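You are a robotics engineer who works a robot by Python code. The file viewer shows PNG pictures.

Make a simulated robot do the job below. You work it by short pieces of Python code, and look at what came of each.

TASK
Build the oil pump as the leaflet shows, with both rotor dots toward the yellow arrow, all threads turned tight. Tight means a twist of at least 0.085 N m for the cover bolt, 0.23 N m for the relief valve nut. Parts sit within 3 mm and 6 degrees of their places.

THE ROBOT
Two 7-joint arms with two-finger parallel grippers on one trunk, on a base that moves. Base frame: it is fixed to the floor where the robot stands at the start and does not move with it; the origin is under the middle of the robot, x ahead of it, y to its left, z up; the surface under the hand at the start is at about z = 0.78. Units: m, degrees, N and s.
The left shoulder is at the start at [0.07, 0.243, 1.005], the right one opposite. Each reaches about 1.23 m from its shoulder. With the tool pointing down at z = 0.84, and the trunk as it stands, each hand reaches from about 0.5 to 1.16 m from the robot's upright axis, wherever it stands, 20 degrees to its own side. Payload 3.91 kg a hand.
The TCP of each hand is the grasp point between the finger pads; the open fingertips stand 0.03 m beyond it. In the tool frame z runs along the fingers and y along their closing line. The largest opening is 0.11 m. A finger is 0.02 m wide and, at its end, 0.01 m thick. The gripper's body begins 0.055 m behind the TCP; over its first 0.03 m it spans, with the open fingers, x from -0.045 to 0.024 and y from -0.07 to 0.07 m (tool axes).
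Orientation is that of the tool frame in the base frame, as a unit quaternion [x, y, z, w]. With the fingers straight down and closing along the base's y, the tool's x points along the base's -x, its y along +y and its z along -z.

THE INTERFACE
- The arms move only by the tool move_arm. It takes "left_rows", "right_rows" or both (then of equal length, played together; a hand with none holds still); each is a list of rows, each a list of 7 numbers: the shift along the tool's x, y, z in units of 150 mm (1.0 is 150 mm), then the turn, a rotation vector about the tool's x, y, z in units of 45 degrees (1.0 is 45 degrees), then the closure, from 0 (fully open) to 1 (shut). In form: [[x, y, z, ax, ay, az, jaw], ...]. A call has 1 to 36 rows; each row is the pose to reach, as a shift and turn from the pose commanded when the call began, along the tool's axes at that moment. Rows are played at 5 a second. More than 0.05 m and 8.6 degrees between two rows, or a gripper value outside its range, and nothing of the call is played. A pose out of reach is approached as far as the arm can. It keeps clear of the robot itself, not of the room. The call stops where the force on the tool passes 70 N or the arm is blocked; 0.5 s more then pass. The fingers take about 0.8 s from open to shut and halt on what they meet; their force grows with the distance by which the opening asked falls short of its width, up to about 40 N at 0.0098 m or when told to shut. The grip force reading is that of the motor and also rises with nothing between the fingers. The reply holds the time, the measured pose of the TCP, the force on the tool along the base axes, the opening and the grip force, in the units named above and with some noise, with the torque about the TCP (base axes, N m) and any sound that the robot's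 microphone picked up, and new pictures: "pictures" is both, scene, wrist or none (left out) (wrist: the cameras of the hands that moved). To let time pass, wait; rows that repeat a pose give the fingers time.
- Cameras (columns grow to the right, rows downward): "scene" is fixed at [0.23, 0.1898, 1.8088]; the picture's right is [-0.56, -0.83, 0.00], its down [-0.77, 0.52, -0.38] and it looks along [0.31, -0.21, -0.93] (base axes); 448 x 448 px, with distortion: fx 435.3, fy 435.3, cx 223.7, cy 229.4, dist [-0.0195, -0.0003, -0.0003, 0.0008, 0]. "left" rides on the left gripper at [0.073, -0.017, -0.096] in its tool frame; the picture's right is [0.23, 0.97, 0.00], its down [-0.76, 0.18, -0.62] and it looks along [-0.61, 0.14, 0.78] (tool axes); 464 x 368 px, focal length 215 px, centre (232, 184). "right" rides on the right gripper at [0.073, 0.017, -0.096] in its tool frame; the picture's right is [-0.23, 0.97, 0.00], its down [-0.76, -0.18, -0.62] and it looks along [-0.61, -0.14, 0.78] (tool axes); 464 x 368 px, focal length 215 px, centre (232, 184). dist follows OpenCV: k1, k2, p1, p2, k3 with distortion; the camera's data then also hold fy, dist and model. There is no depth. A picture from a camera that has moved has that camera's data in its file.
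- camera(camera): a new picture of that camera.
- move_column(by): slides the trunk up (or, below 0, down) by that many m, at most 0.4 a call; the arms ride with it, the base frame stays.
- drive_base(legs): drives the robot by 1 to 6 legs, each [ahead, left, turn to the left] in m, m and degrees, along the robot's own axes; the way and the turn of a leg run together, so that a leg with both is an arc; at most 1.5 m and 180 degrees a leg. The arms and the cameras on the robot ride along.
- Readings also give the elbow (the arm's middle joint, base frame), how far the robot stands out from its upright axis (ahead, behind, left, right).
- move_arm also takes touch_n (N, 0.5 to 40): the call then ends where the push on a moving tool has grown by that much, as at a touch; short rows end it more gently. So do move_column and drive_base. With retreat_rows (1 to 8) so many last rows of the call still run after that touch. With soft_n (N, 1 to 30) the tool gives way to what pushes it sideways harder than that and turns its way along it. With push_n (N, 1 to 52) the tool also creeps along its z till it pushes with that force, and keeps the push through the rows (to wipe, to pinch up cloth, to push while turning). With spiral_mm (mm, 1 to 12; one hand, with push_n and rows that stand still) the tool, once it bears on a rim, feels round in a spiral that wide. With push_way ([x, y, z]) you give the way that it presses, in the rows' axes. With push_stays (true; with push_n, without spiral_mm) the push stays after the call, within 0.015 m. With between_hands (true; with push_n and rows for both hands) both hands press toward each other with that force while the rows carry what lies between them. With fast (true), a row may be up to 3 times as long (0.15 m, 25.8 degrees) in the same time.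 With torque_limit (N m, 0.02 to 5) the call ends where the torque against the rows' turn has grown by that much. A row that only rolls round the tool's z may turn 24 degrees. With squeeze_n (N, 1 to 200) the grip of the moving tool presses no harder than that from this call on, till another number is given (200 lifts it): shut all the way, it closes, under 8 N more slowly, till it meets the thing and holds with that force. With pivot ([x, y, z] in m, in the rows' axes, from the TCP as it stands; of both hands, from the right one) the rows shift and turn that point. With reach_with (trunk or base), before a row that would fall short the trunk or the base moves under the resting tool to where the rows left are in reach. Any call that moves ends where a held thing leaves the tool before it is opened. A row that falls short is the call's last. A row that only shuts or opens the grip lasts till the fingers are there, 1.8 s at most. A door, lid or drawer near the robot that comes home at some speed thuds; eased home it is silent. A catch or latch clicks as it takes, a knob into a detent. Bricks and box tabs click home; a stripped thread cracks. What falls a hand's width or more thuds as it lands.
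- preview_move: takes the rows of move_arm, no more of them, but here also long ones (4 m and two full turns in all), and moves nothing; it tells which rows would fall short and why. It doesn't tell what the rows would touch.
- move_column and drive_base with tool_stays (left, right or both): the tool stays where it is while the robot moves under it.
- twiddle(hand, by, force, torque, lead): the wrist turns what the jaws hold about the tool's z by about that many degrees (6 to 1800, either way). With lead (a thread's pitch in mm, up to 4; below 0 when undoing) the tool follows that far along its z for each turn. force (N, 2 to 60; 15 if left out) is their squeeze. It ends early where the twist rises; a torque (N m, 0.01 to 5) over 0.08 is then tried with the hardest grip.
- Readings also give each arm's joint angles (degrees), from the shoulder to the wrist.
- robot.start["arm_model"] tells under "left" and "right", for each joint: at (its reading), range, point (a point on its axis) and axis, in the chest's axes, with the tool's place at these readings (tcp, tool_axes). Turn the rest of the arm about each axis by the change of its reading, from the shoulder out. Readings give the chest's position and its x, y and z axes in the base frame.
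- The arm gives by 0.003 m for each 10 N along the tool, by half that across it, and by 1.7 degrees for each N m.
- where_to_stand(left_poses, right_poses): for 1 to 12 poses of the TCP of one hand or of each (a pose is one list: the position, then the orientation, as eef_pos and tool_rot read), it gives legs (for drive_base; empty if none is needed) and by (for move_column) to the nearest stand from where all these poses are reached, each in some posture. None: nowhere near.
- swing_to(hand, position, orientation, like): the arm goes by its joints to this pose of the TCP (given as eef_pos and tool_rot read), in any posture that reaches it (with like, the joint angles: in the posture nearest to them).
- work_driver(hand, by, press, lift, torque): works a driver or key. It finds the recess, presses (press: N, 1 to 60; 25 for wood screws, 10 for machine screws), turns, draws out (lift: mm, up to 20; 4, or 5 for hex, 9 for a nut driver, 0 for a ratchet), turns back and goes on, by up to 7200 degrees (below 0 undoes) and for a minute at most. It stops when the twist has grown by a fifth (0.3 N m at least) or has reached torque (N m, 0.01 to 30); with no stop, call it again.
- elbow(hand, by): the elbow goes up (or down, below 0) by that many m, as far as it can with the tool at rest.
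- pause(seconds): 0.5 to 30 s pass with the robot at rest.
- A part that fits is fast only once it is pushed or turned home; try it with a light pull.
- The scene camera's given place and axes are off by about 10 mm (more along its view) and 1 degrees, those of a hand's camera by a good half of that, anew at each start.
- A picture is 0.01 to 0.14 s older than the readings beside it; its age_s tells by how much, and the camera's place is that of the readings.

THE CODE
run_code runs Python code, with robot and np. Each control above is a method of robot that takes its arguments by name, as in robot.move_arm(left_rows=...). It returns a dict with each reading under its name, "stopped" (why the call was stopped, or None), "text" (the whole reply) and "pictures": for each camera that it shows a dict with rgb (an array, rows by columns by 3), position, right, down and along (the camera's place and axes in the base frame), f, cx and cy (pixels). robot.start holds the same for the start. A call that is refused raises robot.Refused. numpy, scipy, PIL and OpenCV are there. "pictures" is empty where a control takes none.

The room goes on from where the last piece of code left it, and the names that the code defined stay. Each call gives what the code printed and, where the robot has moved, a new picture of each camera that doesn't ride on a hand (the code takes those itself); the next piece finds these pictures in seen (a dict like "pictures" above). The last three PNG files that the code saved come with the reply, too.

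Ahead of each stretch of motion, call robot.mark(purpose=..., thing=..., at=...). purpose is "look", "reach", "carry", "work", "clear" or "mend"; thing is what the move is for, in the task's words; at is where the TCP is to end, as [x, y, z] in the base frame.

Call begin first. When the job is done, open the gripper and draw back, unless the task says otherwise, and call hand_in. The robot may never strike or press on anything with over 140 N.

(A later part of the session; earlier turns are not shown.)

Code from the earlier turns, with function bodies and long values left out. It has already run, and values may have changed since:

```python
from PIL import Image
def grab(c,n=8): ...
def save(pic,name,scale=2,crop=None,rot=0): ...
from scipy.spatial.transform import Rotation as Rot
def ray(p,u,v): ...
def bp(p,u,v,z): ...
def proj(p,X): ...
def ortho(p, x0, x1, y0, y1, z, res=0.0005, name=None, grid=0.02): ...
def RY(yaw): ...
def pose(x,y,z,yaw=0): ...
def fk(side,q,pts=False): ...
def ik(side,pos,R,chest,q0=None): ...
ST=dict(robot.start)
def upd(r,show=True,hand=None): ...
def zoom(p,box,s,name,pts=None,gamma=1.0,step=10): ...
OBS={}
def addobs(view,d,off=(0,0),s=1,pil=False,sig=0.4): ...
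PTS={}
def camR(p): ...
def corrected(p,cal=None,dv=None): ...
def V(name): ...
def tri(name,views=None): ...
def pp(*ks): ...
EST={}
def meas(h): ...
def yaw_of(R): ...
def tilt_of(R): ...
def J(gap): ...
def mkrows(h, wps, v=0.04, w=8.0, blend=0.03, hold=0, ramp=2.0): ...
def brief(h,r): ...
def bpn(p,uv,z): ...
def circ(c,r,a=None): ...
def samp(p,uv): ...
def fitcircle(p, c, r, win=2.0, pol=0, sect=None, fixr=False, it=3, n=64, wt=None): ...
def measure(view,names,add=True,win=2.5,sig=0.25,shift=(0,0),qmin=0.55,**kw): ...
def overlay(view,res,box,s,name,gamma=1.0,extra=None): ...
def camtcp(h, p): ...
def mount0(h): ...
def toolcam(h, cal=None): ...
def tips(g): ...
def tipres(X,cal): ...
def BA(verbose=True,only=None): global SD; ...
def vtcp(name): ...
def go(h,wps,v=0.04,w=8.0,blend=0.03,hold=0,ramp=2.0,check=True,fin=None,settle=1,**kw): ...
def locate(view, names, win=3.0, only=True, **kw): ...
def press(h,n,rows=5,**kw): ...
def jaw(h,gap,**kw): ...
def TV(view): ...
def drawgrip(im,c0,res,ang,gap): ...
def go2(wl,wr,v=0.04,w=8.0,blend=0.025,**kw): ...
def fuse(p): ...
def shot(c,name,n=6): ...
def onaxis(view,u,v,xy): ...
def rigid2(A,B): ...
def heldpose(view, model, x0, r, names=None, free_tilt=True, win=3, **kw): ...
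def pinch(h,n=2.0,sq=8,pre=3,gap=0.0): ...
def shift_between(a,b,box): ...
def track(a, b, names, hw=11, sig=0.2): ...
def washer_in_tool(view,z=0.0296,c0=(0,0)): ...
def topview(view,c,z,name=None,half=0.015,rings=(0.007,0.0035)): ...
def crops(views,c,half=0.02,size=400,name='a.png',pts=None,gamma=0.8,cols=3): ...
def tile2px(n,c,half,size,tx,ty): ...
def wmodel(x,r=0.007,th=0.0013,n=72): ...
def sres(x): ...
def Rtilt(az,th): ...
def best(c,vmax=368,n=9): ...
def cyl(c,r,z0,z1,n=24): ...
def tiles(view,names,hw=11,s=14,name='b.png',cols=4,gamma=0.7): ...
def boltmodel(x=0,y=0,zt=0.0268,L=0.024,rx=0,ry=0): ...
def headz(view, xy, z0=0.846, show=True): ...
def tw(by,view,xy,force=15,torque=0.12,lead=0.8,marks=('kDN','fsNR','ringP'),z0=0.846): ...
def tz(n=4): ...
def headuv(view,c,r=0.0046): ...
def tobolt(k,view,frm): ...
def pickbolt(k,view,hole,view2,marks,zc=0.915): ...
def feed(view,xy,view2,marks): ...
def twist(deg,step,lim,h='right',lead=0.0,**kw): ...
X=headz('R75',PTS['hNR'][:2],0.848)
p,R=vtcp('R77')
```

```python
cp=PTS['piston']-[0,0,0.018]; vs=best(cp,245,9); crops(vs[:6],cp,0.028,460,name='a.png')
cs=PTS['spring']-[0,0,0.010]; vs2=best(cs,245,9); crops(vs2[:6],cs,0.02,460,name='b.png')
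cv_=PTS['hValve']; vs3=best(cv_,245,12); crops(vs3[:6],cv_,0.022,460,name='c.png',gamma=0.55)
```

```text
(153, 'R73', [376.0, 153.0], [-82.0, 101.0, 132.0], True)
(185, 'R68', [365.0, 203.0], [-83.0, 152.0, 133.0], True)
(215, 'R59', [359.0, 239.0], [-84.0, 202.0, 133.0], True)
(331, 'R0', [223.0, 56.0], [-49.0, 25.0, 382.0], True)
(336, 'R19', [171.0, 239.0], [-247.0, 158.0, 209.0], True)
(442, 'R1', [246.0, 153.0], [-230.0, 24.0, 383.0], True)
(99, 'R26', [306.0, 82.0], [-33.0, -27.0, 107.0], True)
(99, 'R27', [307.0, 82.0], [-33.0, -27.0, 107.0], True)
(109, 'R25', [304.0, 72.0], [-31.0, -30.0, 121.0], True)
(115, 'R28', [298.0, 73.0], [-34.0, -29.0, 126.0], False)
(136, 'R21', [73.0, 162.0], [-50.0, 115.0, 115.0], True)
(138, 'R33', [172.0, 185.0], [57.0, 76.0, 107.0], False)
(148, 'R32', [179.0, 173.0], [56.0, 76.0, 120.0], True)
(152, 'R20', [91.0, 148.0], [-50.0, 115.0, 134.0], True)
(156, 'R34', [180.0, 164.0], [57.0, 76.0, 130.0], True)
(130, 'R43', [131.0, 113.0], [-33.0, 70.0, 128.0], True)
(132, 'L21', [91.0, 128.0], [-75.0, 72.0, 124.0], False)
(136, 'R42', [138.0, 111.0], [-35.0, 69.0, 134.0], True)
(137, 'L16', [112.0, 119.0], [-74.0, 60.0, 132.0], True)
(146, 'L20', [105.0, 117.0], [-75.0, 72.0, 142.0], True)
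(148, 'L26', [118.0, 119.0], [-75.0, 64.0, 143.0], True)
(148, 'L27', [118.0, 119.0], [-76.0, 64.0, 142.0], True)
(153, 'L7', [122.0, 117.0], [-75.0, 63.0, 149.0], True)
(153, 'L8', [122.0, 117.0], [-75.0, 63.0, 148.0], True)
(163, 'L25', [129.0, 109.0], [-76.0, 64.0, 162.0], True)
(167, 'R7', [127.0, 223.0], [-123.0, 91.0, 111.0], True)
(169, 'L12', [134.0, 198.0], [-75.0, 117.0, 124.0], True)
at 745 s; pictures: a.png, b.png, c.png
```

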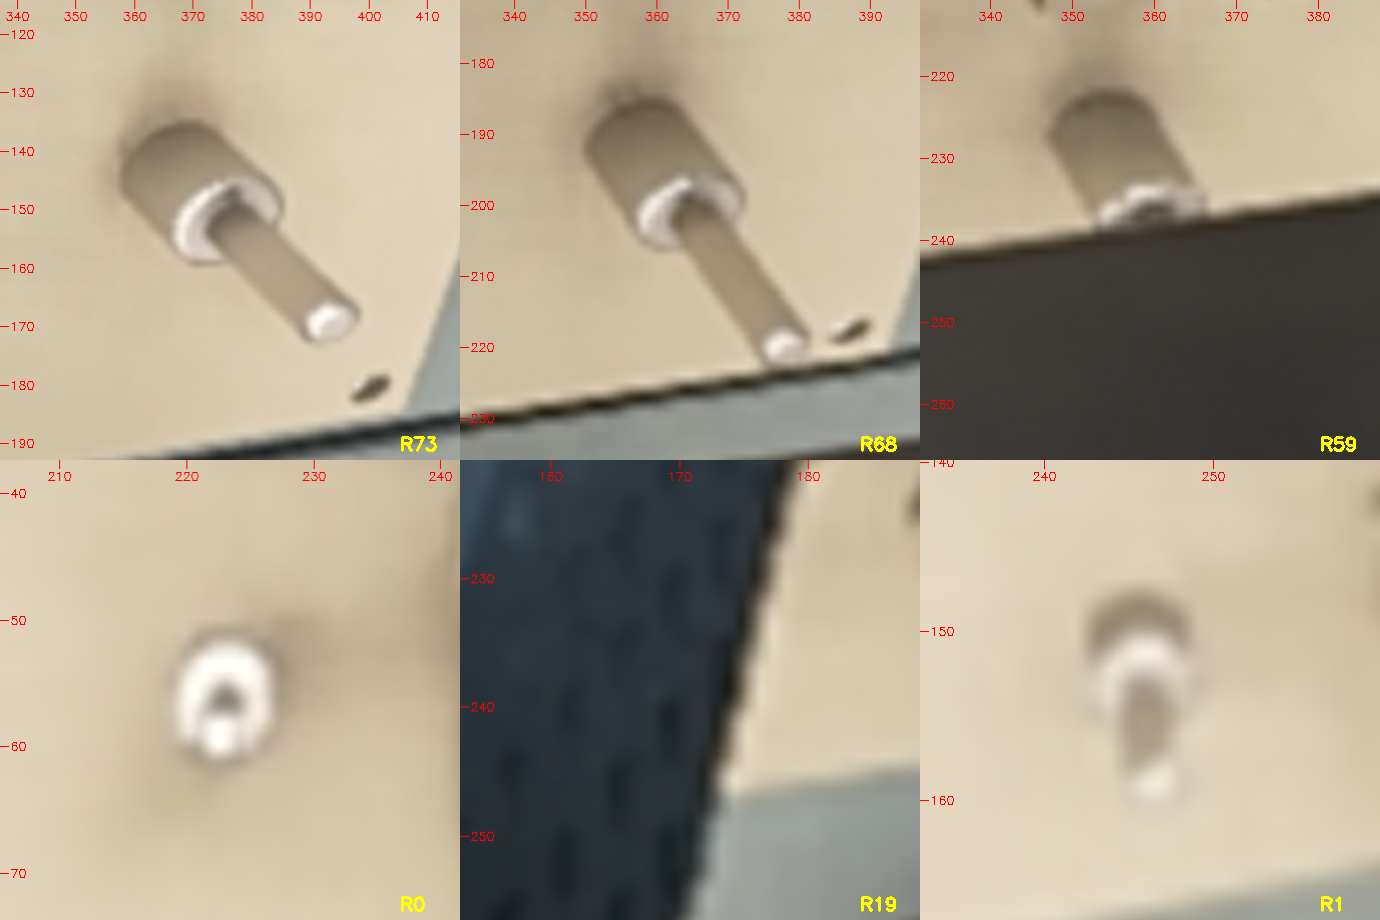

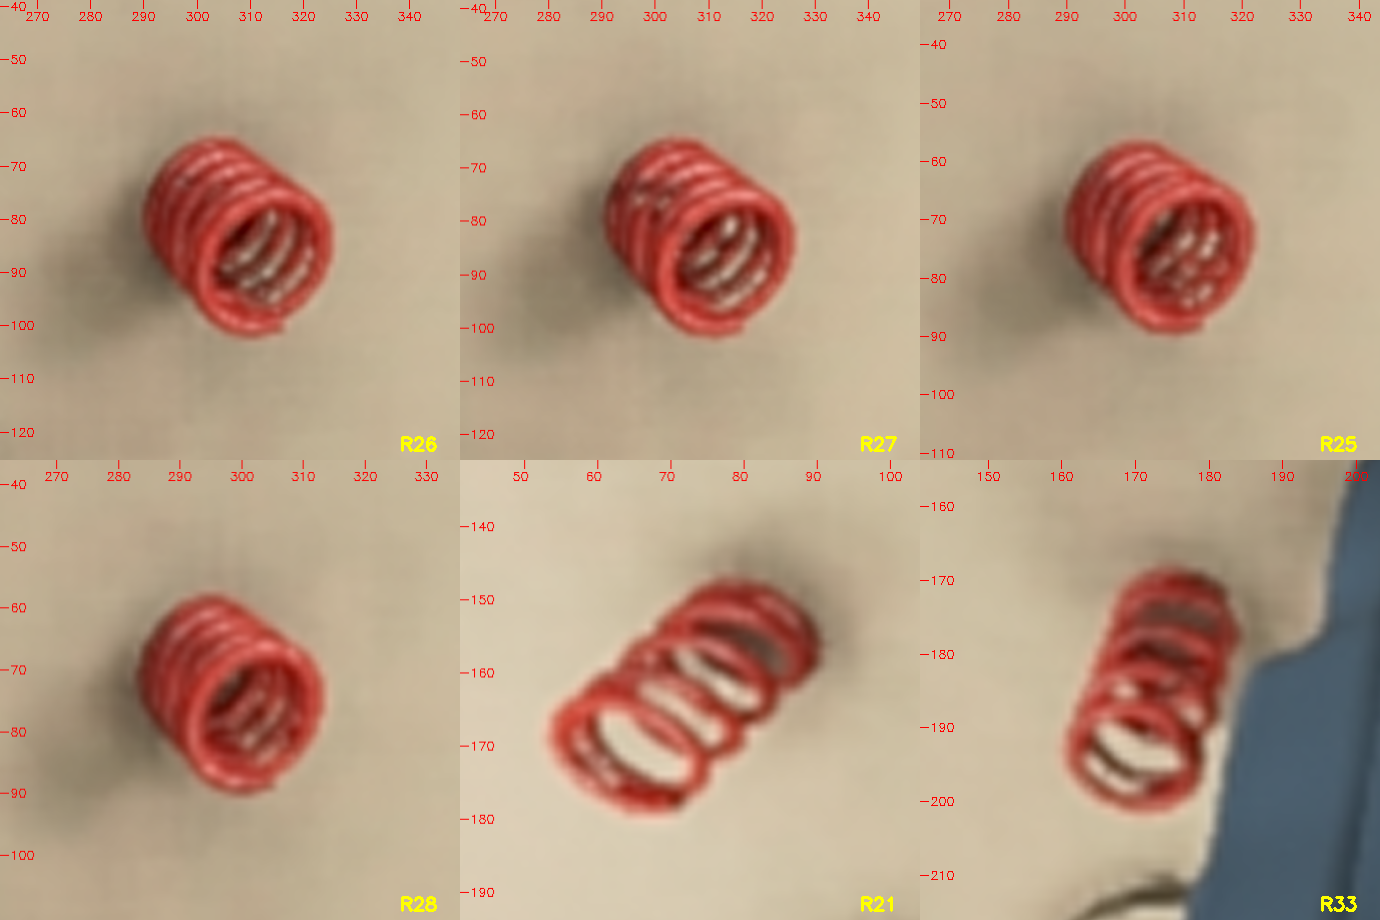

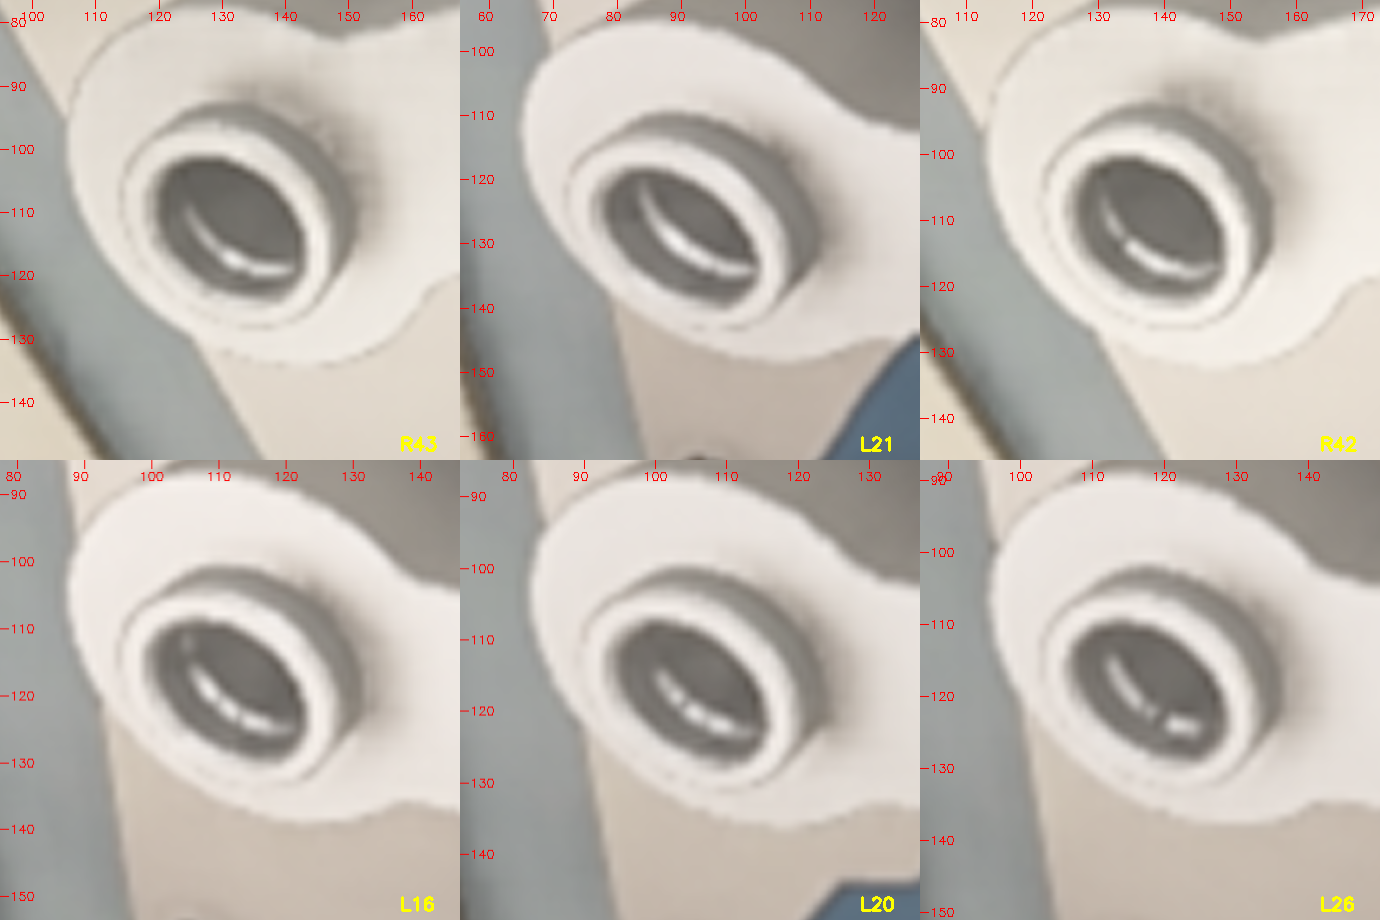

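```python
for v in ('R59','R68','R73'):
    for k,r_,kw in (('cu',0.015,dict(wt=(-1,0,1.5))),('nut',0.0135,{})):
        f=fitcircle(V(v),PTS[k],r_,win=3,**kw)
        if f: print(v,k,np.round(f['c']*1e3,1),round(f['r']*1e3,2),round(f['q'],2),np.round(f['uv']-proj(V(v),PTS[k])[0],2))
tiles('R73',['pegW3','pegW4','ringC','piston','spring','tR_NR','tR_FR','b4'],hw=12,s=13,name='a.png')
tiles('R68',['pegW3','pegS','ringC','piston','spring','dh2','tR_FR','b4'],hw=12,s=13,name='b.png')
```

```text
R59 cu [ 599.7 -255.7  794.3] 16.24 0.61 [-0.23  0.58]
R59 nut [ 592.7 -303.   805.8] 12.81 0.41 [ 1.21 -0.32]
R68 cu [ 599.7 -255.1  794.3] 16.05 0.8 [-0.2  -0.05]
R68 nut [ 591.1 -305.8  805.8] 13.22 0.98 [-0.51  2.44]
R73 cu [ 600.  -255.7  794.3] 15.78 0.97 [0.22 1.03]
R73 nut [ 591.1 -305.1  805.8] 13.28 0.98 [-0.63  2.72]
at 745 s; pictures: a.png, b.png
```

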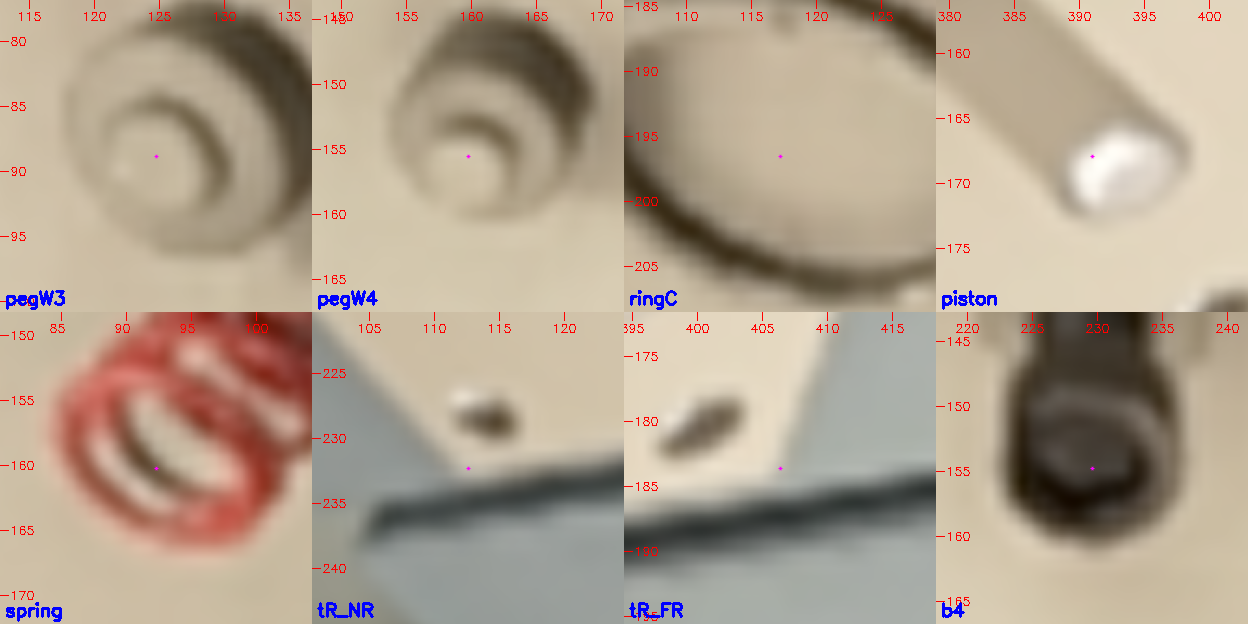

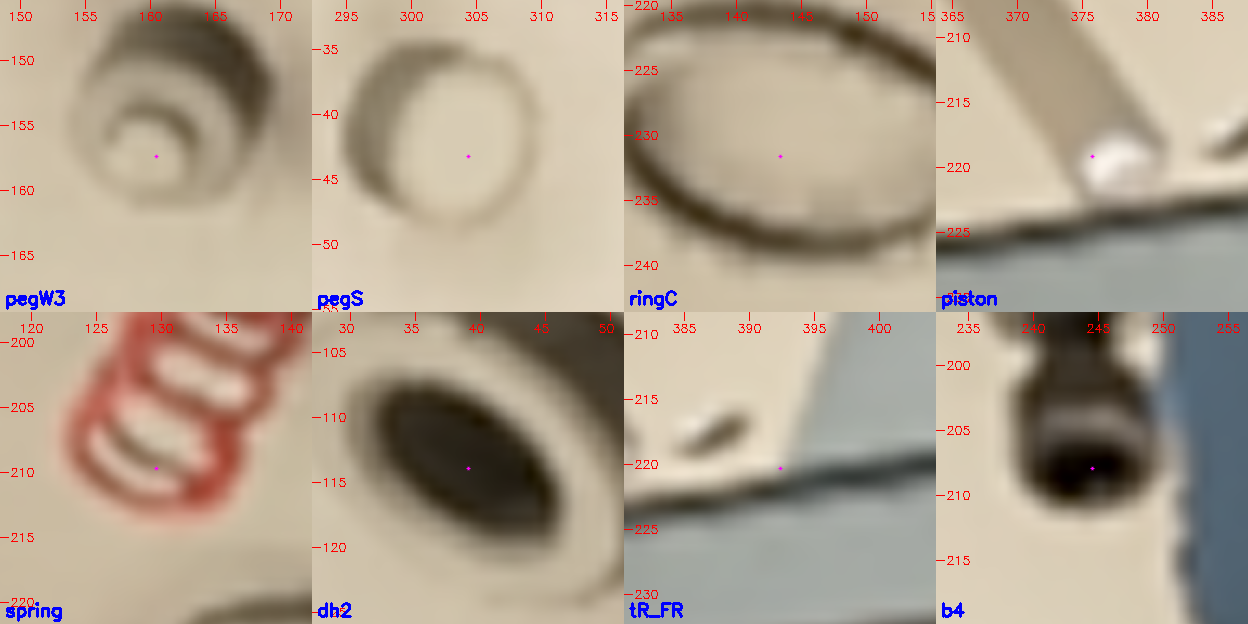

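```python
addobs('R73',{'pegW3':(124.8,89.8),'pegW4':(159.7,156.8),'piston':(393.8,169.3),'tR_NR':(112.0,233.3),'tR_FR':(406.4,184.0)},sig=0.45)
addobs('R68',{'pegW3':(159.6,157.3),'pegS':(304.0,42.3),'piston':(378.0,220.0),'dh2':(39.2,113.5),'b4':(244.2,207.9)},sig=0.45)
for v in ('R68','R73'):
    f=fitcircle(V(v),PTS['cu'],0.0158,win=3,wt=(-1,0,1.5)); OBS[(v,'cu')]=(*f['uv'],0.3)
    f=fitcircle(V(v),PTS['nut']+[0,-0.002,0],0.0133,win=3); OBS[(v,'nut')]=(*f['uv'],0.3)
BA(only=['R68','R73']); pp('piston','cu','nut','spring','hValve','tR_FR')
pc=PTS['piston']; n_=PTS['nut']; c_=PTS['cu']; zt=PTS['tR_FR'][2]
pts=np.vstack([cyl(pc,0.006,zt,zt+0.016),cyl(pc,0.0028,pc[2],pc[2],12),cyl(n_,0.0138,zt,n_[2],36),cyl(c_,0.0158,c_[2],c_[2],36),cyl(c_,0.011,c_[2],c_[2],36)])
zoom(V('R73'),(265,10,410,180),6,'a.png',proj(V('R73'),pts))
crops(['R59','R52','R68','R10','R19','R39'],c_-[0,0,0.003],0.028,460,name='b.png')
```

```text
cost obs 211.2 (n 1298) extra 26.4 prior 86.2
scene [ 1.74 -8.42  0.34 -0.17  0.77 -0.29] +- [2.37 2.72 0.86 0.15 0.12 0.05]
left [-6.8  -0.73 -6.78 -0.57 -0.37 -0.05] +- [0.18 0.33 0.42 0.06 0.05 0.04]
right [ 1.5  -4.43  6.55 -0.31 -0.07  0.36] +- [0.11 0.29 0.39 0.04 0.03 0.03]
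R68 8 rms 0.55 worst nut [-0.05 -1.31] [-0.05 -0.56 -0.02  0.01  0.03 -0.  ]
R73 8 rms 0.45 worst b4 [-0.06  0.83] [-0.2   0.39 -0.56  0.02 -0.02  0.01]
piston [ 642.9 -328.6  823.8] [0.5 0.7 0.9]
cu [ 599.8 -255.1  794.3] [0.3 0.3 0.6]
nut [ 590.8 -303.1  807. ] [0.3 0.4 0.7]
spring [ 444.6 -286.2  806.8] [0.2 0.2 0.5]
hValve [487.3 -57.3 827.2] [0.1 0.1 0.5]
tR_FR [ 686.4 -384.   785.1] [0.4 0.5 0.5]
at 745 s; pictures: a.png, b.png
```

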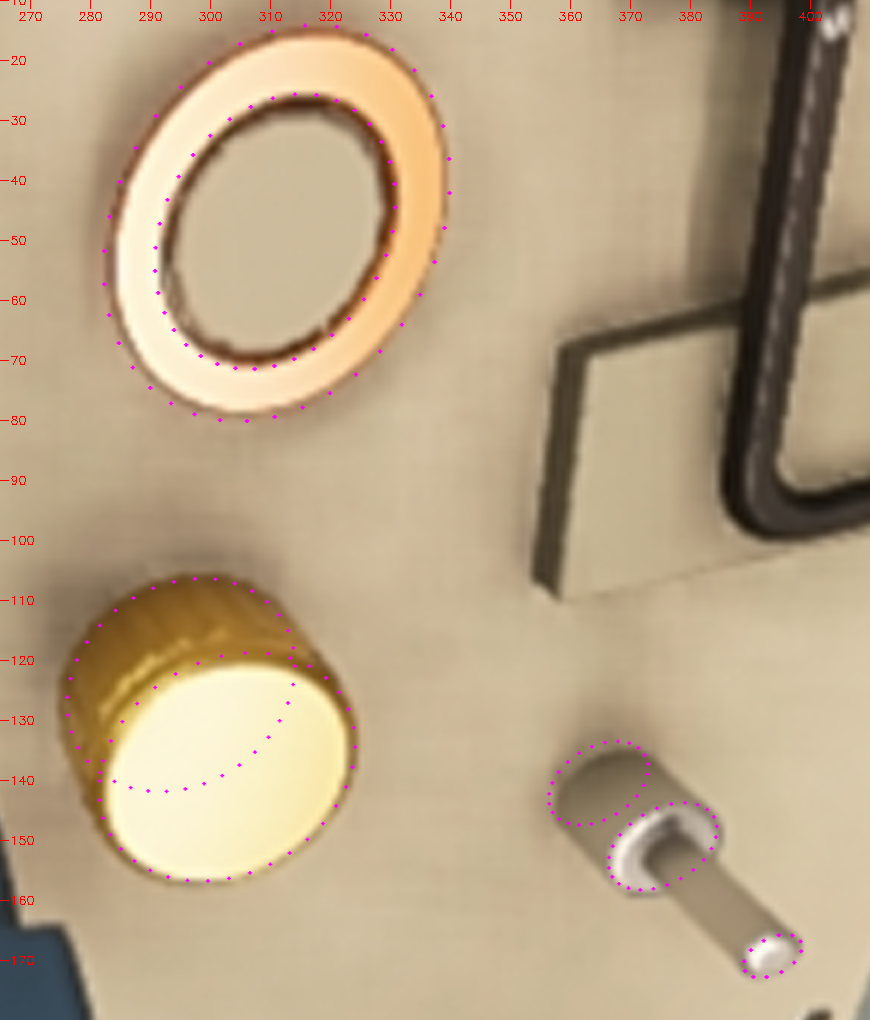

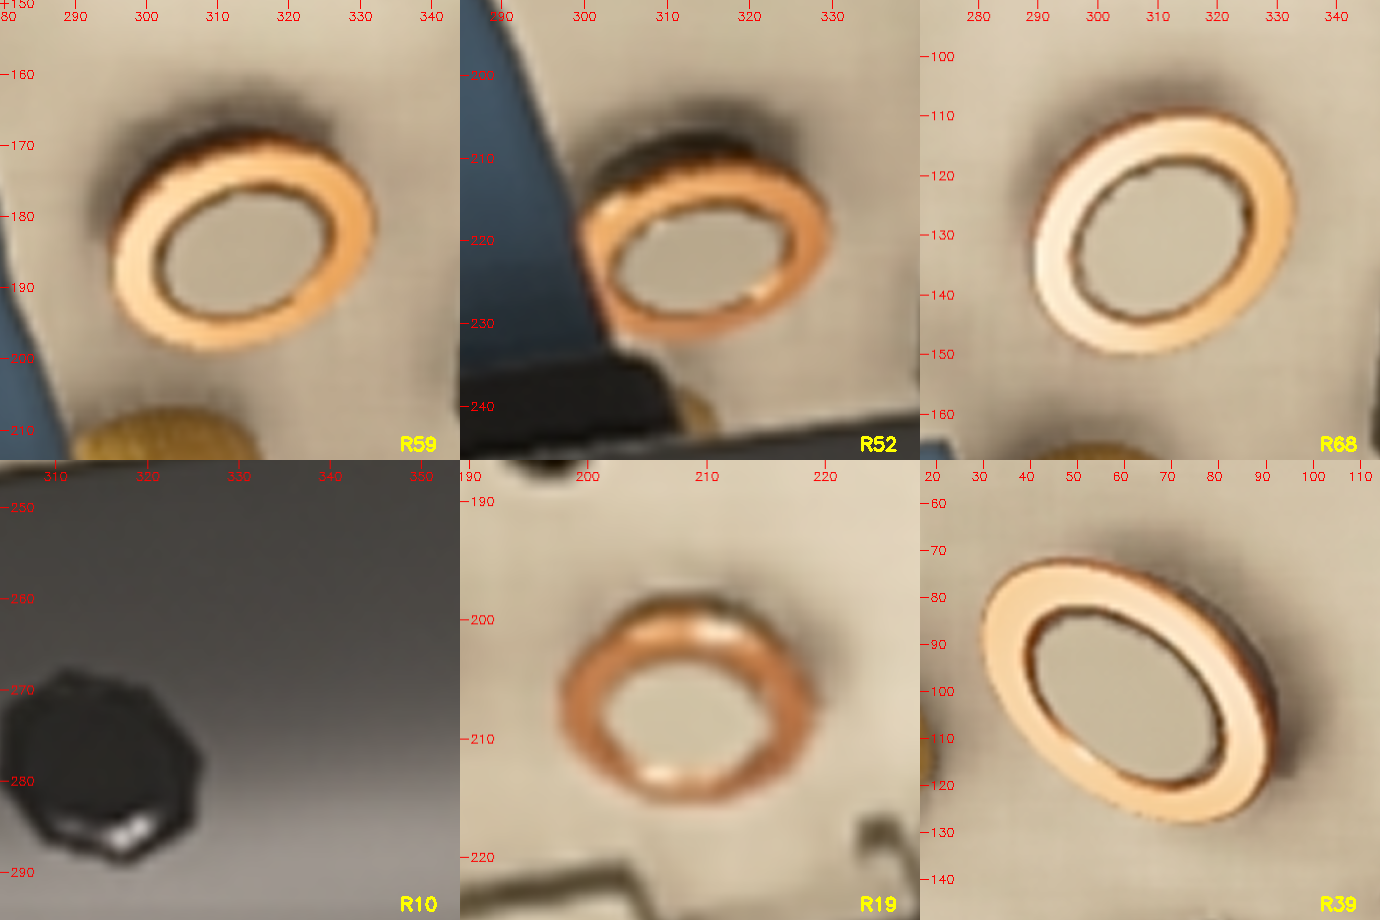

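```python
EST['right']=(np.array([0.4505,-0.0048,0.8704]),EST['right'][1]); p=EST['right'][0]; pc=PTS['piston']
robot.mark(purpose='clear',thing='cover bolt',at=[float(p[0]),float(p[1]),0.90])
jaw('right',0.020)
robot.mark(purpose='reach',thing='relief valve piston',at=[float(pc[0]),float(pc[1]),0.848])
go('right',[((p[0],p[1],0.905),-43,None),((pc[0]-0.005,pc[1]+0.01,0.895),-90,None),((pc[0],pc[1],0.860),-90,None)],v=0.04,hold=1)
shot('right','R78')
tv=V('R78')
pts=np.vstack([cyl(pc,0.006,zt,zt+0.016),cyl(pc,0.0028,pc[2],pc[2],12)])
zoom(V('R78'),(205,115,255,170),16,'a.png',proj(V('R78'),pts),gamma=0.8,step=5)
zoom(V('R78'),(0,0,464,260),2.6,'b.png',proj(V('R78'),np.array([PTS[n] for n in ['pegW3','pegW4','cu','nut','spring','ringC','tR_NR','tR_FR']])),step=20)
```

```text
t=745.8 right pos [451.7  -4.4 870.1] est [450.5  -4.8 870.4] yaw -39.77 tilt [ 0.18 -0.19] F [-0.5, 0.2, -0.8] T [0.01, 0.01, 0.01] gap 0.0203 gf 0.0 q [84.3, 31.2, -76.5, 118.1, -89.9, 101.7, -54.0] stopped: None
   >> right joints allow a turn about the tool's z of: [220.0, -110.0]
t=749.4 right pos [ 641.9 -328.2  860.1] est [ 642.9 -328.6  860. ] yaw -89.68 tilt [-0.08 -0.08] F [-0.2, 0.4, -0.5] T [0.0, 0.01, 0.01] gap 0.0203 gf 0.2 q [86.0, 52.1, -79.0, 96.8, -92.0, 97.8, -46.1] stopped: None
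   >> right joints allow a turn about the tool's z of: [220.0, -120.0]
at 749 s; pictures: scene, a.png, b.png
```

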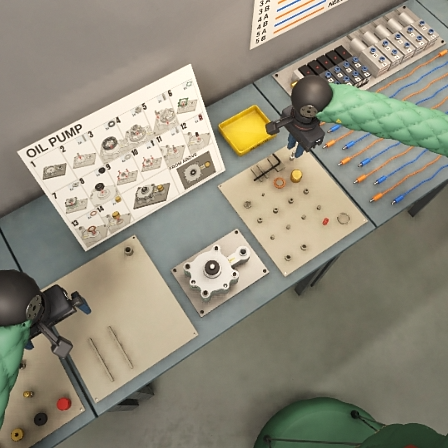

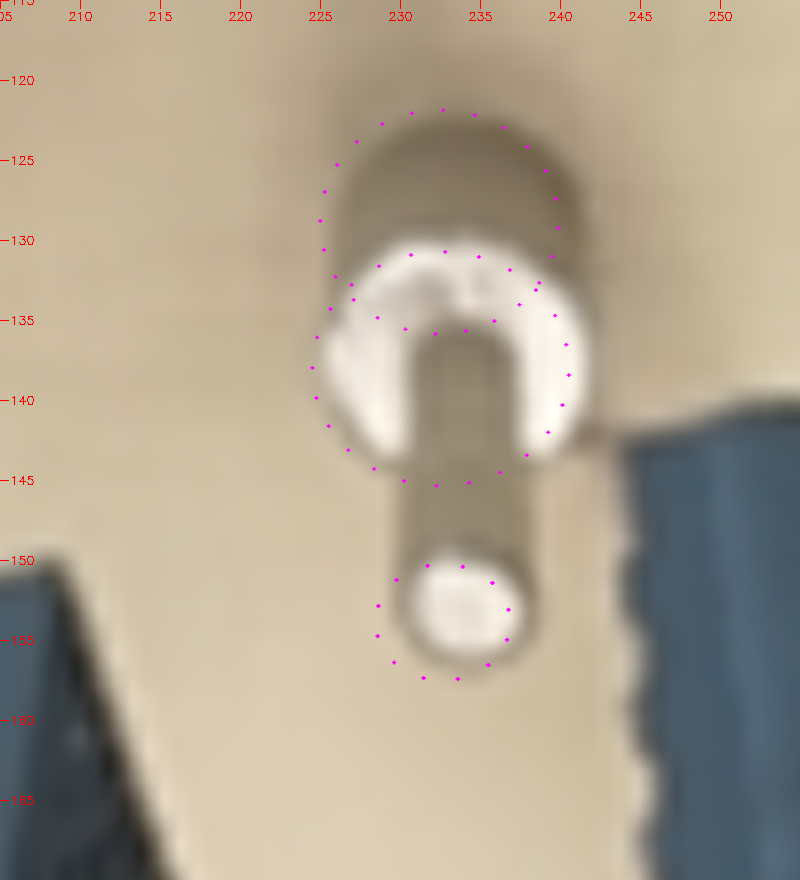

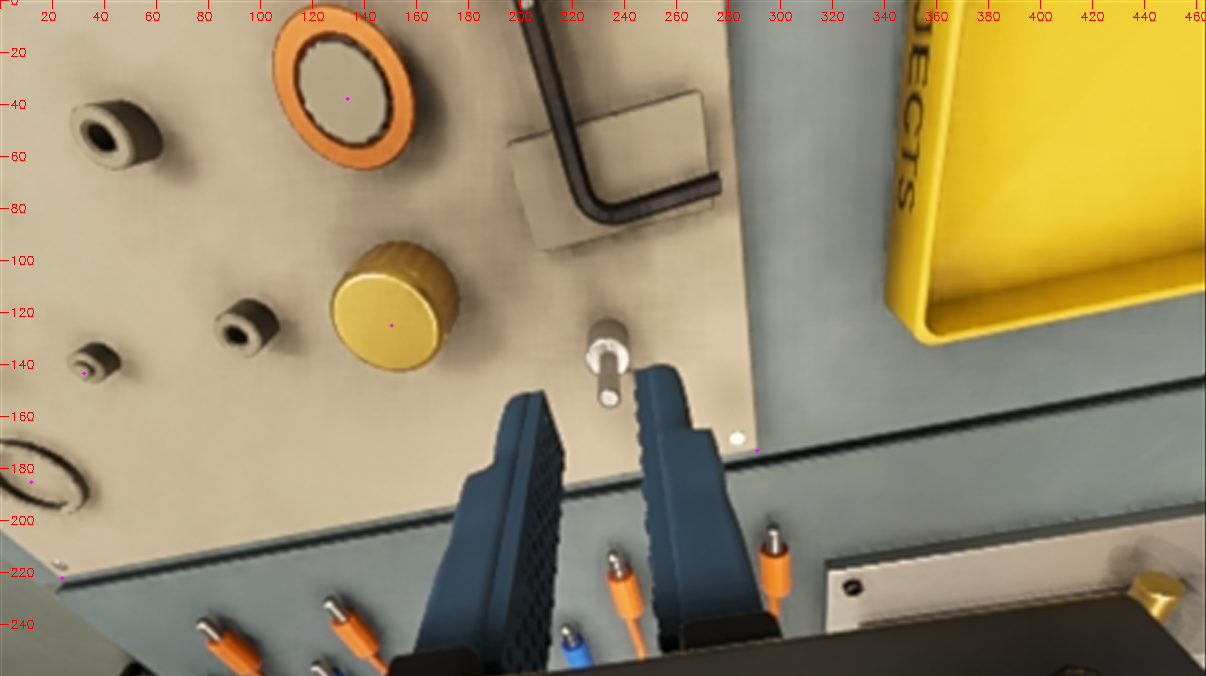

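```python
addobs('R78',{'piston':(234.05,153.0)},sig=0.3)
f=fitcircle(V('R78'),PTS['cu']+[0,0.001,0],0.0154,win=4,wt=(-1,0,1.5)); print(f['q'],f['r'],f['uv']); OBS[('R78','cu')]=(*f['uv'],0.3)
f=fitcircle(V('R78'),PTS['nut']+[-0.0005,0.001,0],0.013,win=3); print(f['q'],f['r'],f['uv']); OBS[('R78','nut')]=(*f['uv'],0.4)
addobs('R78',{'tR_FR':(757,448)},(0,0),2.6,sig=0.7)
BA(only=['R78','R73','R68']); pp('piston','cu','nut')
tiles('R78',['pegW4','tR_NR','tR_FR','piston'],name='b.png')
p,R=vtcp('R78'); print(p, 'stem top in tool',np.round(R.inv().apply(PTS['piston']-p)*1e3,2))
for v in ('R68','R73','R78'): print([ (k,np.round(proj(V(v),PTS[k])[0]-OBS[(v,k)][:2],2).tolist()) for k in ('cu','nut','piston')])
print([(v,np.round(proj(V(v),PTS[k])[0]-OBS[(v,k)][:2],2).tolist(),OBS[(v,k)][2]) for (v,k) in OBS if k=='nut'])
```

```text
0.921875 0.015526990893677938 [132.6986  35.7631]
0.65625 0.013660128693980433 [148.3902 125.1861]
cost obs 213.0 (n 1306) extra 26.4 prior 86.9
scene [ 1.79 -8.15  0.4  -0.15  0.77 -0.29] +- [2.37 2.71 0.85 0.14 0.12 0.05]
left [-6.81 -0.74 -6.74 -0.57 -0.36 -0.05] +- [0.18 0.33 0.41 0.06 0.05 0.04]
right [ 1.49 -4.44  6.6  -0.31 -0.06  0.35] +- [0.11 0.29 0.39 0.04 0.03 0.03]
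R68 8 rms 0.35 worst pegW3 [0.55 0.09] [-0.02 -0.51 -0.07  0.02  0.04  0.  ]
R73 8 rms 0.33 worst b4 [0.02 0.73] [-0.23  0.43 -0.52  0.03 -0.02  0.01]
R78 4 rms 0.37 worst nut [ 0.34 -0.58] [-0.12 -0.8  -0.38 -0.02 -0.01  0.  ]
piston [ 643.7 -329.5  822.7] [0.3 0.4 0.6]
cu [ 599.8 -255.1  794.3] [0.2 0.2 0.6]
nut [ 590.4 -302.9  808.1] [0.3 0.3 0.6]
[ 0.641  -0.3289  0.8593] stem top in tool [-0.49  2.67 36.59]
[('cu', [0.18, 0.0]), ('nut', [-0.23, -0.32]), ('piston', [-0.09, -0.25])]
[('cu', [-0.01, -0.1]), ('nut', [-0.1, -0.04]), ('piston', [-0.06, -0.09])]
[('cu', [-0.05, 0.15]), ('nut', [0.34, -0.58]), ('piston', [-0.11, 0.09])]
[('S1', [0.04, -0.09], 0.3), ('R1', [0.1, 0.76], 0.4), ('R0', [0.12, -1.22], 0.6), ('R32', [0.24, 1.81], 0.45), ('R34', [0.0, 2.18], 0.45), ('R68', [-0.23, -0.32], 0.3), ('R73', [-0.1, -0.04], 0.3), ('R78', [0.34, -0.58], 0.4)]
at 749 s; pictures: b.png
```

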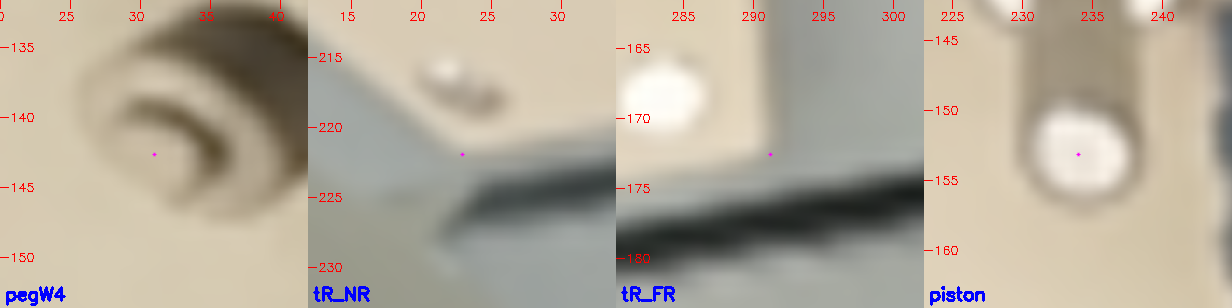

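```python
EST['right']=vtcp('R78'); pc=PTS['piston'].copy(); hv=PTS['hValve']
go('right',[((pc[0],pc[1],0.855),-90,None),((pc[0],pc[1],0.8475),-90,None)],v=0.004,ramp=1,fin=0.0,squeeze_n=15)
assert 0.003<ST['right_finger_gap']<0.007
robot.mark(purpose='carry',thing='relief valve piston',at=[float(hv[0]),float(hv[1]),0.862])
go('right',[((pc[0],pc[1],0.900),-90,None),((hv[0],hv[1],0.910),-90,None),((hv[0],hv[1],0.895),-90,None)],v=0.035,hold=1,ramp=3)
shot('right','R79'); locate('R79',['kDN','fsNR','fsFR','ringP'])
def pistonmodel(x=0,y=0,zt_=0.0248,rx=0,ry=0):
    a=np.linspace(0,2*np.pi,24,endpoint=False); R=Rot.from_euler('xy',[rx,ry],degrees=True)
    return R.apply(np.vstack([circ([0,0,0],0.0029,a[::2]),circ([0,0,0.0218],0.0062,a),circ([0,0,0.0376],0.0058,a)]))+[x,y,zt_]
zoom(V('R79'),(205,110,255,170),15,'a.png',proj(TV('R79'),pistonmodel()),gamma=0.8,step=5)
zoom(V('R79'),(0,0,464,260),2.6,'b.png',proj(V('R79'),np.array([PTS[k] for k in ['fsNR','hValve','fsFR','kDN','ringP']])),step=20)
```

```text
t=752.8 right pos [ 644.7 -330.5  848.3] est [ 643.7 -329.5  847.5] yaw -90.16 tilt [0.   0.32] F [0.5, 0.3, 0.8] T [0.0, 0.02, 0.0] gap 0.0049 gf 17.3 q [85.2, 52.0, -79.1, 96.2, -92.3, 96.9, -46.0] stopped: None
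   >> right joints allow a turn about the tool's z of: [220.0, -120.0]
t=756.2 right pos [489.7 -55.7 896. ] est [487.3 -57.3 895. ] yaw -90.16 tilt [0.   0.16] F [-0.1, 0.1, -0.5] T [-0.02, 0.01, 0.05] gap 0.0049 gf 17.6 q [88.3, 36.2, -78.3, 115.0, -87.1, 100.0, -10.9] stopped: None
   >> right joints allow a turn about the tool's z of: [180.0, -160.0]
kDN       c [439.47  26.56 836.7 ] r 4.92 dpx [-0.08  0.09] q 0.97 mad 0.10 
fsNR      c [426.2  -80.82 792.09] r 4.50 dpx [-0.01  0.04] q 0.84 mad 0.11 
fsFR      c [548.01 -81.12 792.14] r 4.49 dpx [-0.11 -0.14] q 0.72 mad 0.19 
ringP     c [ 596.92 -150.15  792.25] r 6.83 dpx [ 0.21 -0.02] q 0.94 mad 0.11 
cost obs 213.9 (n 1314) extra 26.5 prior 87.6
scene [ 1.83 -8.05  0.41 -0.15  0.77 -0.29] +- [2.37 2.71 0.85 0.14 0.12 0.05]
left [-6.82 -0.75 -6.74 -0.57 -0.36 -0.05] +- [0.18 0.33 0.41 0.06 0.05 0.04]
right [ 1.5  -4.46  6.6  -0.32 -0.07  0.36] +- [0.11 0.29 0.39 0.04 0.03 0.03]
R79 4 rms 0.15 worst ringP [-0.21  0.02] [ 0.59 -0.28 -0.45 -0.01 -0.02 -0.05]
vision tcp [489.65 -56.14 895.74] yaw -90.26 tilt [-0.    0.16]  minus est [2.36 1.19 0.74]
at 756 s; pictures: scene, a.png, b.png
```

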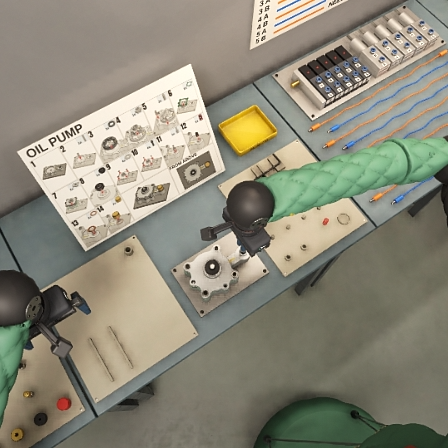

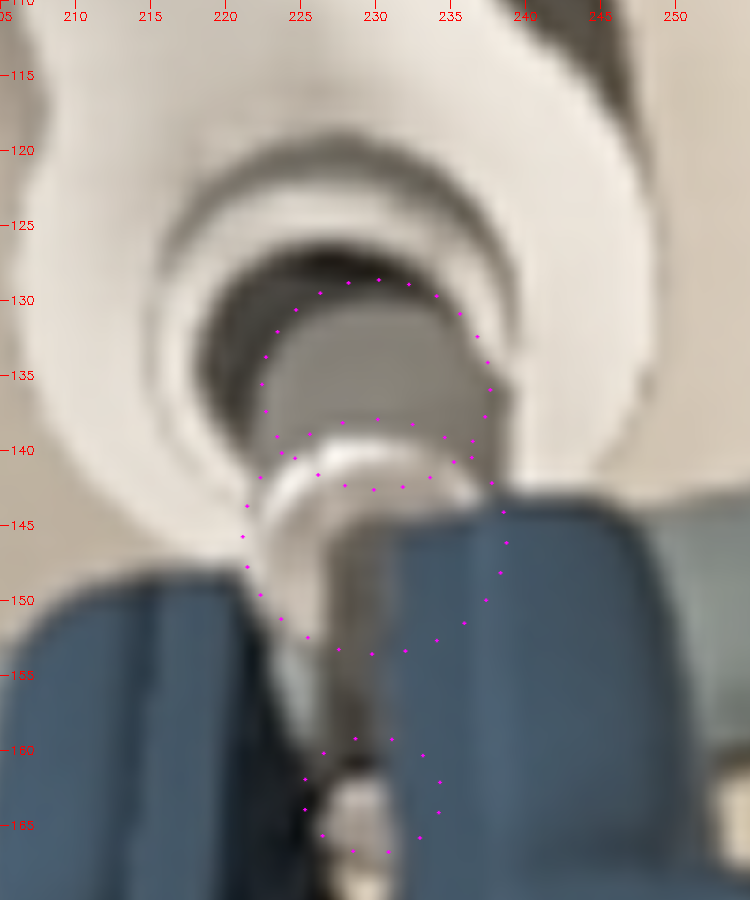

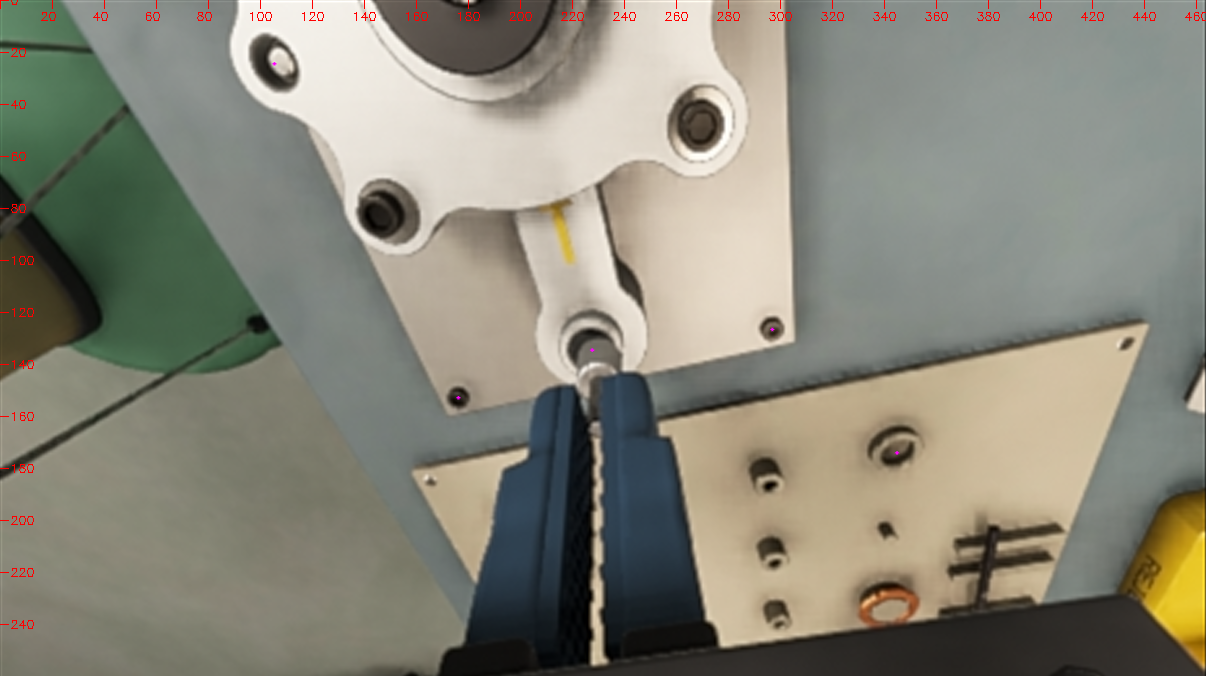

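```python
f=fitcircle(V('R79'),PTS['hValve'],0.0071,win=2,pol=1,sect=[(40,210)]); print(np.round(f['c']*1e3,2),f['r'],f['q'])
f2=fitcircle(V('R79'),PTS['hValve']*[1,1,0]+[0,0,0.8198],0.0175,win=2.5,sect=[(-20,30),(150,230)]); print(np.round(f2['c']*1e3,2),f2['r'],f2['q'])
f3=fitcircle(V('R79'),PTS['hValve'],0.010,win=1.5,pol=-1,sect=[(0,180)]); print(np.round(f3['c']*1e3,2),f3['r'],f3['q'])
pp('hValve','hFR','hNR','hShaft')
```

```text
[486.88 -57.4  827.21] 0.007239314681224725 1.0
[487.04 -57.24 819.8 ] 0.01741564463421604 0.8636363636363636
[487.24 -56.17 827.21] 0.009071094767558316 0.8125
hValve [487.3 -57.3 827.2] [0.1 0.1 0.5]
hFR [525.1  -5.2 819.7] [0.1 0.2 0.5]
hNR [449.3  -5.2 819.8] [0.1 0.1 0.5]
hShaft [487.1  31.4 811.3] [0.7 0.3 2.3]
at 756 s; pictures: none, as the robot has not moved
```

```python
EST['right']=vtcp('R79')
go('right',[((0.4869,-0.0563,0.8925),-90,None),((0.4869,-0.0563,0.857),-90,None)],v=0.004,ramp=1,touch_n=2.0)
shot('right','R80'); locate('R80',['kDN','fsNR','fsFR','ringP'],win=2)
zoom(V('R80'),(205,120,255,180),15,'a.png',proj(TV('R80'),pistonmodel(x=-0.001)[:36]),gamma=0.8,step=5)
```

```text
t=758.8 right pos [488.6 -56.3 864.5] est [488.6 -56.3 864.5] yaw -90.16 tilt [0.   0.16] F [-1.0, 0.9, 1.1] T [-0.02, 0.04, 0.0] gap 0.0049 gf 16.5 q [86.2, 36.6, -79.4, 115.7, -89.5, 98.5, -11.0] stopped: stopped in row 11 (right hand): the force on the tool changed by as much as was asked; the commanded pose now lies on the row's line, as far along as the tool got
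   >> right joints allow a turn about the tool's z of: [180.0, -160.0]
   >> stopped in row 11 (right hand): the force on the tool changed by as much as was asked; the commanded pose now lies on the row's line, as far along as the tool got
kDN       c [439.54  26.56 836.68] r 5.01 dpx [0.03 0.06] q 0.94 mad 0.09 
fsNR      c [426.35 -80.58 792.08] r 4.48 dpx [ 0.02 -0.2 ] q 0.56 mad 0.32 
fsFR      c [547.98 -81.22 792.13] r 4.71 dpx [-0.14 -0.04] q 0.61 mad 0.21 
ringP     c [ 596.98 -150.08  792.27] r 6.81 dpx [ 0.27 -0.06] q 0.92 mad 0.10 
cost obs 215.0 (n 1322) extra 26.4 prior 88.1
scene [ 1.87 -7.97  0.41 -0.14  0.77 -0.29] +- [2.37 2.71 0.85 0.14 0.12 0.05]
left [-6.82 -0.75 -6.73 -0.57 -0.36 -0.05] +- [0.18 0.33 0.41 0.06 0.05 0.04]
right [ 1.51 -4.47  6.6  -0.32 -0.07  0.36] +- [0.11 0.29 0.39 0.04 0.03 0.03]
R80 4 rms 0.17 worst ringP [-0.28  0.04] [-0.43  0.18  0.17 -0.    0.03 -0.06]
vision tcp [487.44 -56.67 864.33] yaw -90.26 tilt [-0.07  0.17]  minus est [-1.16 -0.37 -0.17]
at 759 s; pictures: scene, a.png
```

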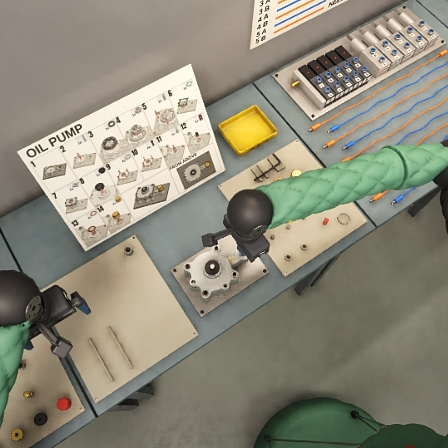

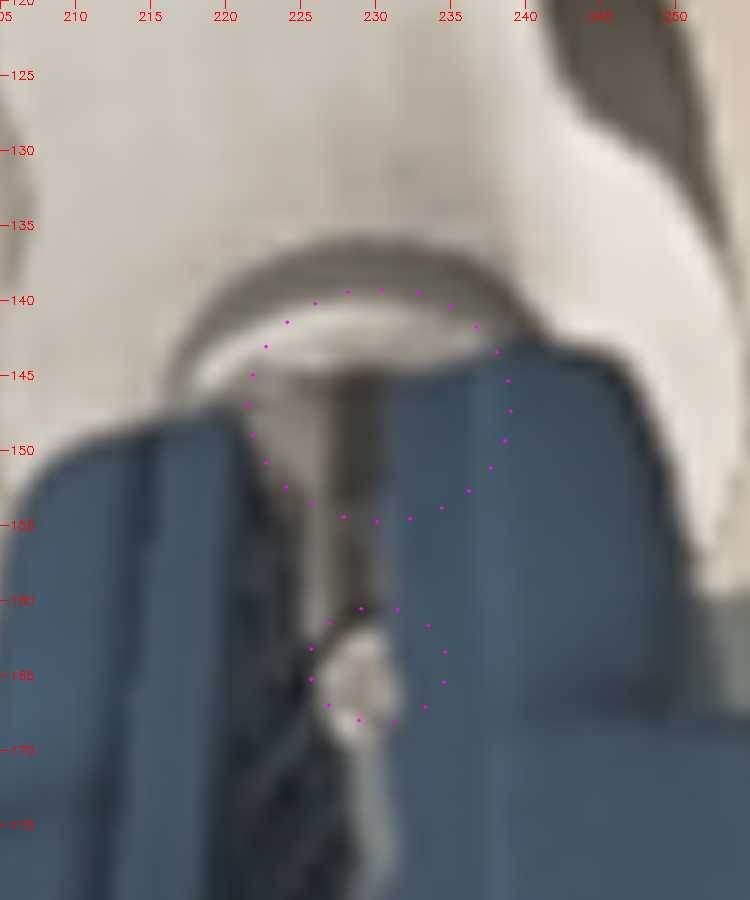

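```python
robot.mark(purpose='work',thing='relief valve piston',at=[0.487,-0.0565,0.864])
r=press('right',8,rows=6)
shot('right','R81'); locate('R81',['kDN','fsNR','fsFR','ringP'],win=2)
Image.fromarray(np.hstack([zoom(V(v),(215,135,245,175),15,None,None,gamma=0.8,step=5) for v in ('R79','R80','R81')])).save('a.png')
```

```text
t=760.2 right pos [488.4 -56.2 864.3] est [488.4 -56.2 864.3] yaw -90.16 tilt [0.16 0.16] F [-0.7, 0.4, 7.1] T [0.0, 0.05, -0.01] gap 0.0049 gf 17.5 q [86.2, 36.6, -79.5, 115.8, -89.6, 98.4, -11.0] stopped: None
   >> right joints allow a turn about the tool's z of: [180.0, -160.0]
kDN       c [439.56  26.57 836.66] r 5.02 dpx [ 0.04 -0.01] q 1.00 mad 0.10 
fsNR      c [426.13 -80.92 792.07] r 4.59 dpx [-0.06  0.15] q 0.62 mad 0.26 
fsFR      c [547.94 -81.22 792.12] r 4.58 dpx [-0.2  -0.03] q 0.53 mad 0.30 REJ
ringP     c [ 596.8  -149.88  792.24] r 6.77 dpx [ 0.07 -0.16] q 1.00 mad 0.10 
cost obs 215.5 (n 1328) extra 26.3 prior 89.2
scene [ 1.89 -7.97  0.42 -0.14  0.76 -0.29] +- [2.37 2.71 0.85 0.14 0.12 0.05]
left [-6.82 -0.75 -6.72 -0.57 -0.36 -0.05] +- [0.18 0.33 0.41 0.06 0.05 0.04]
right [ 1.51 -4.47  6.61 -0.32 -0.07  0.36] +- [0.11 0.29 0.39 0.04 0.03 0.03]
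R81 3 rms 0.14 worst ringP [-0.07  0.16] [-0.81  0.19  0.13  0.    0.   -0.04]
vision tcp [486.92 -56.61 864.06] yaw -90.24 tilt [0.07 0.18]  minus est [-1.48 -0.41 -0.24]
at 760 s; pictures: scene, a.png
```

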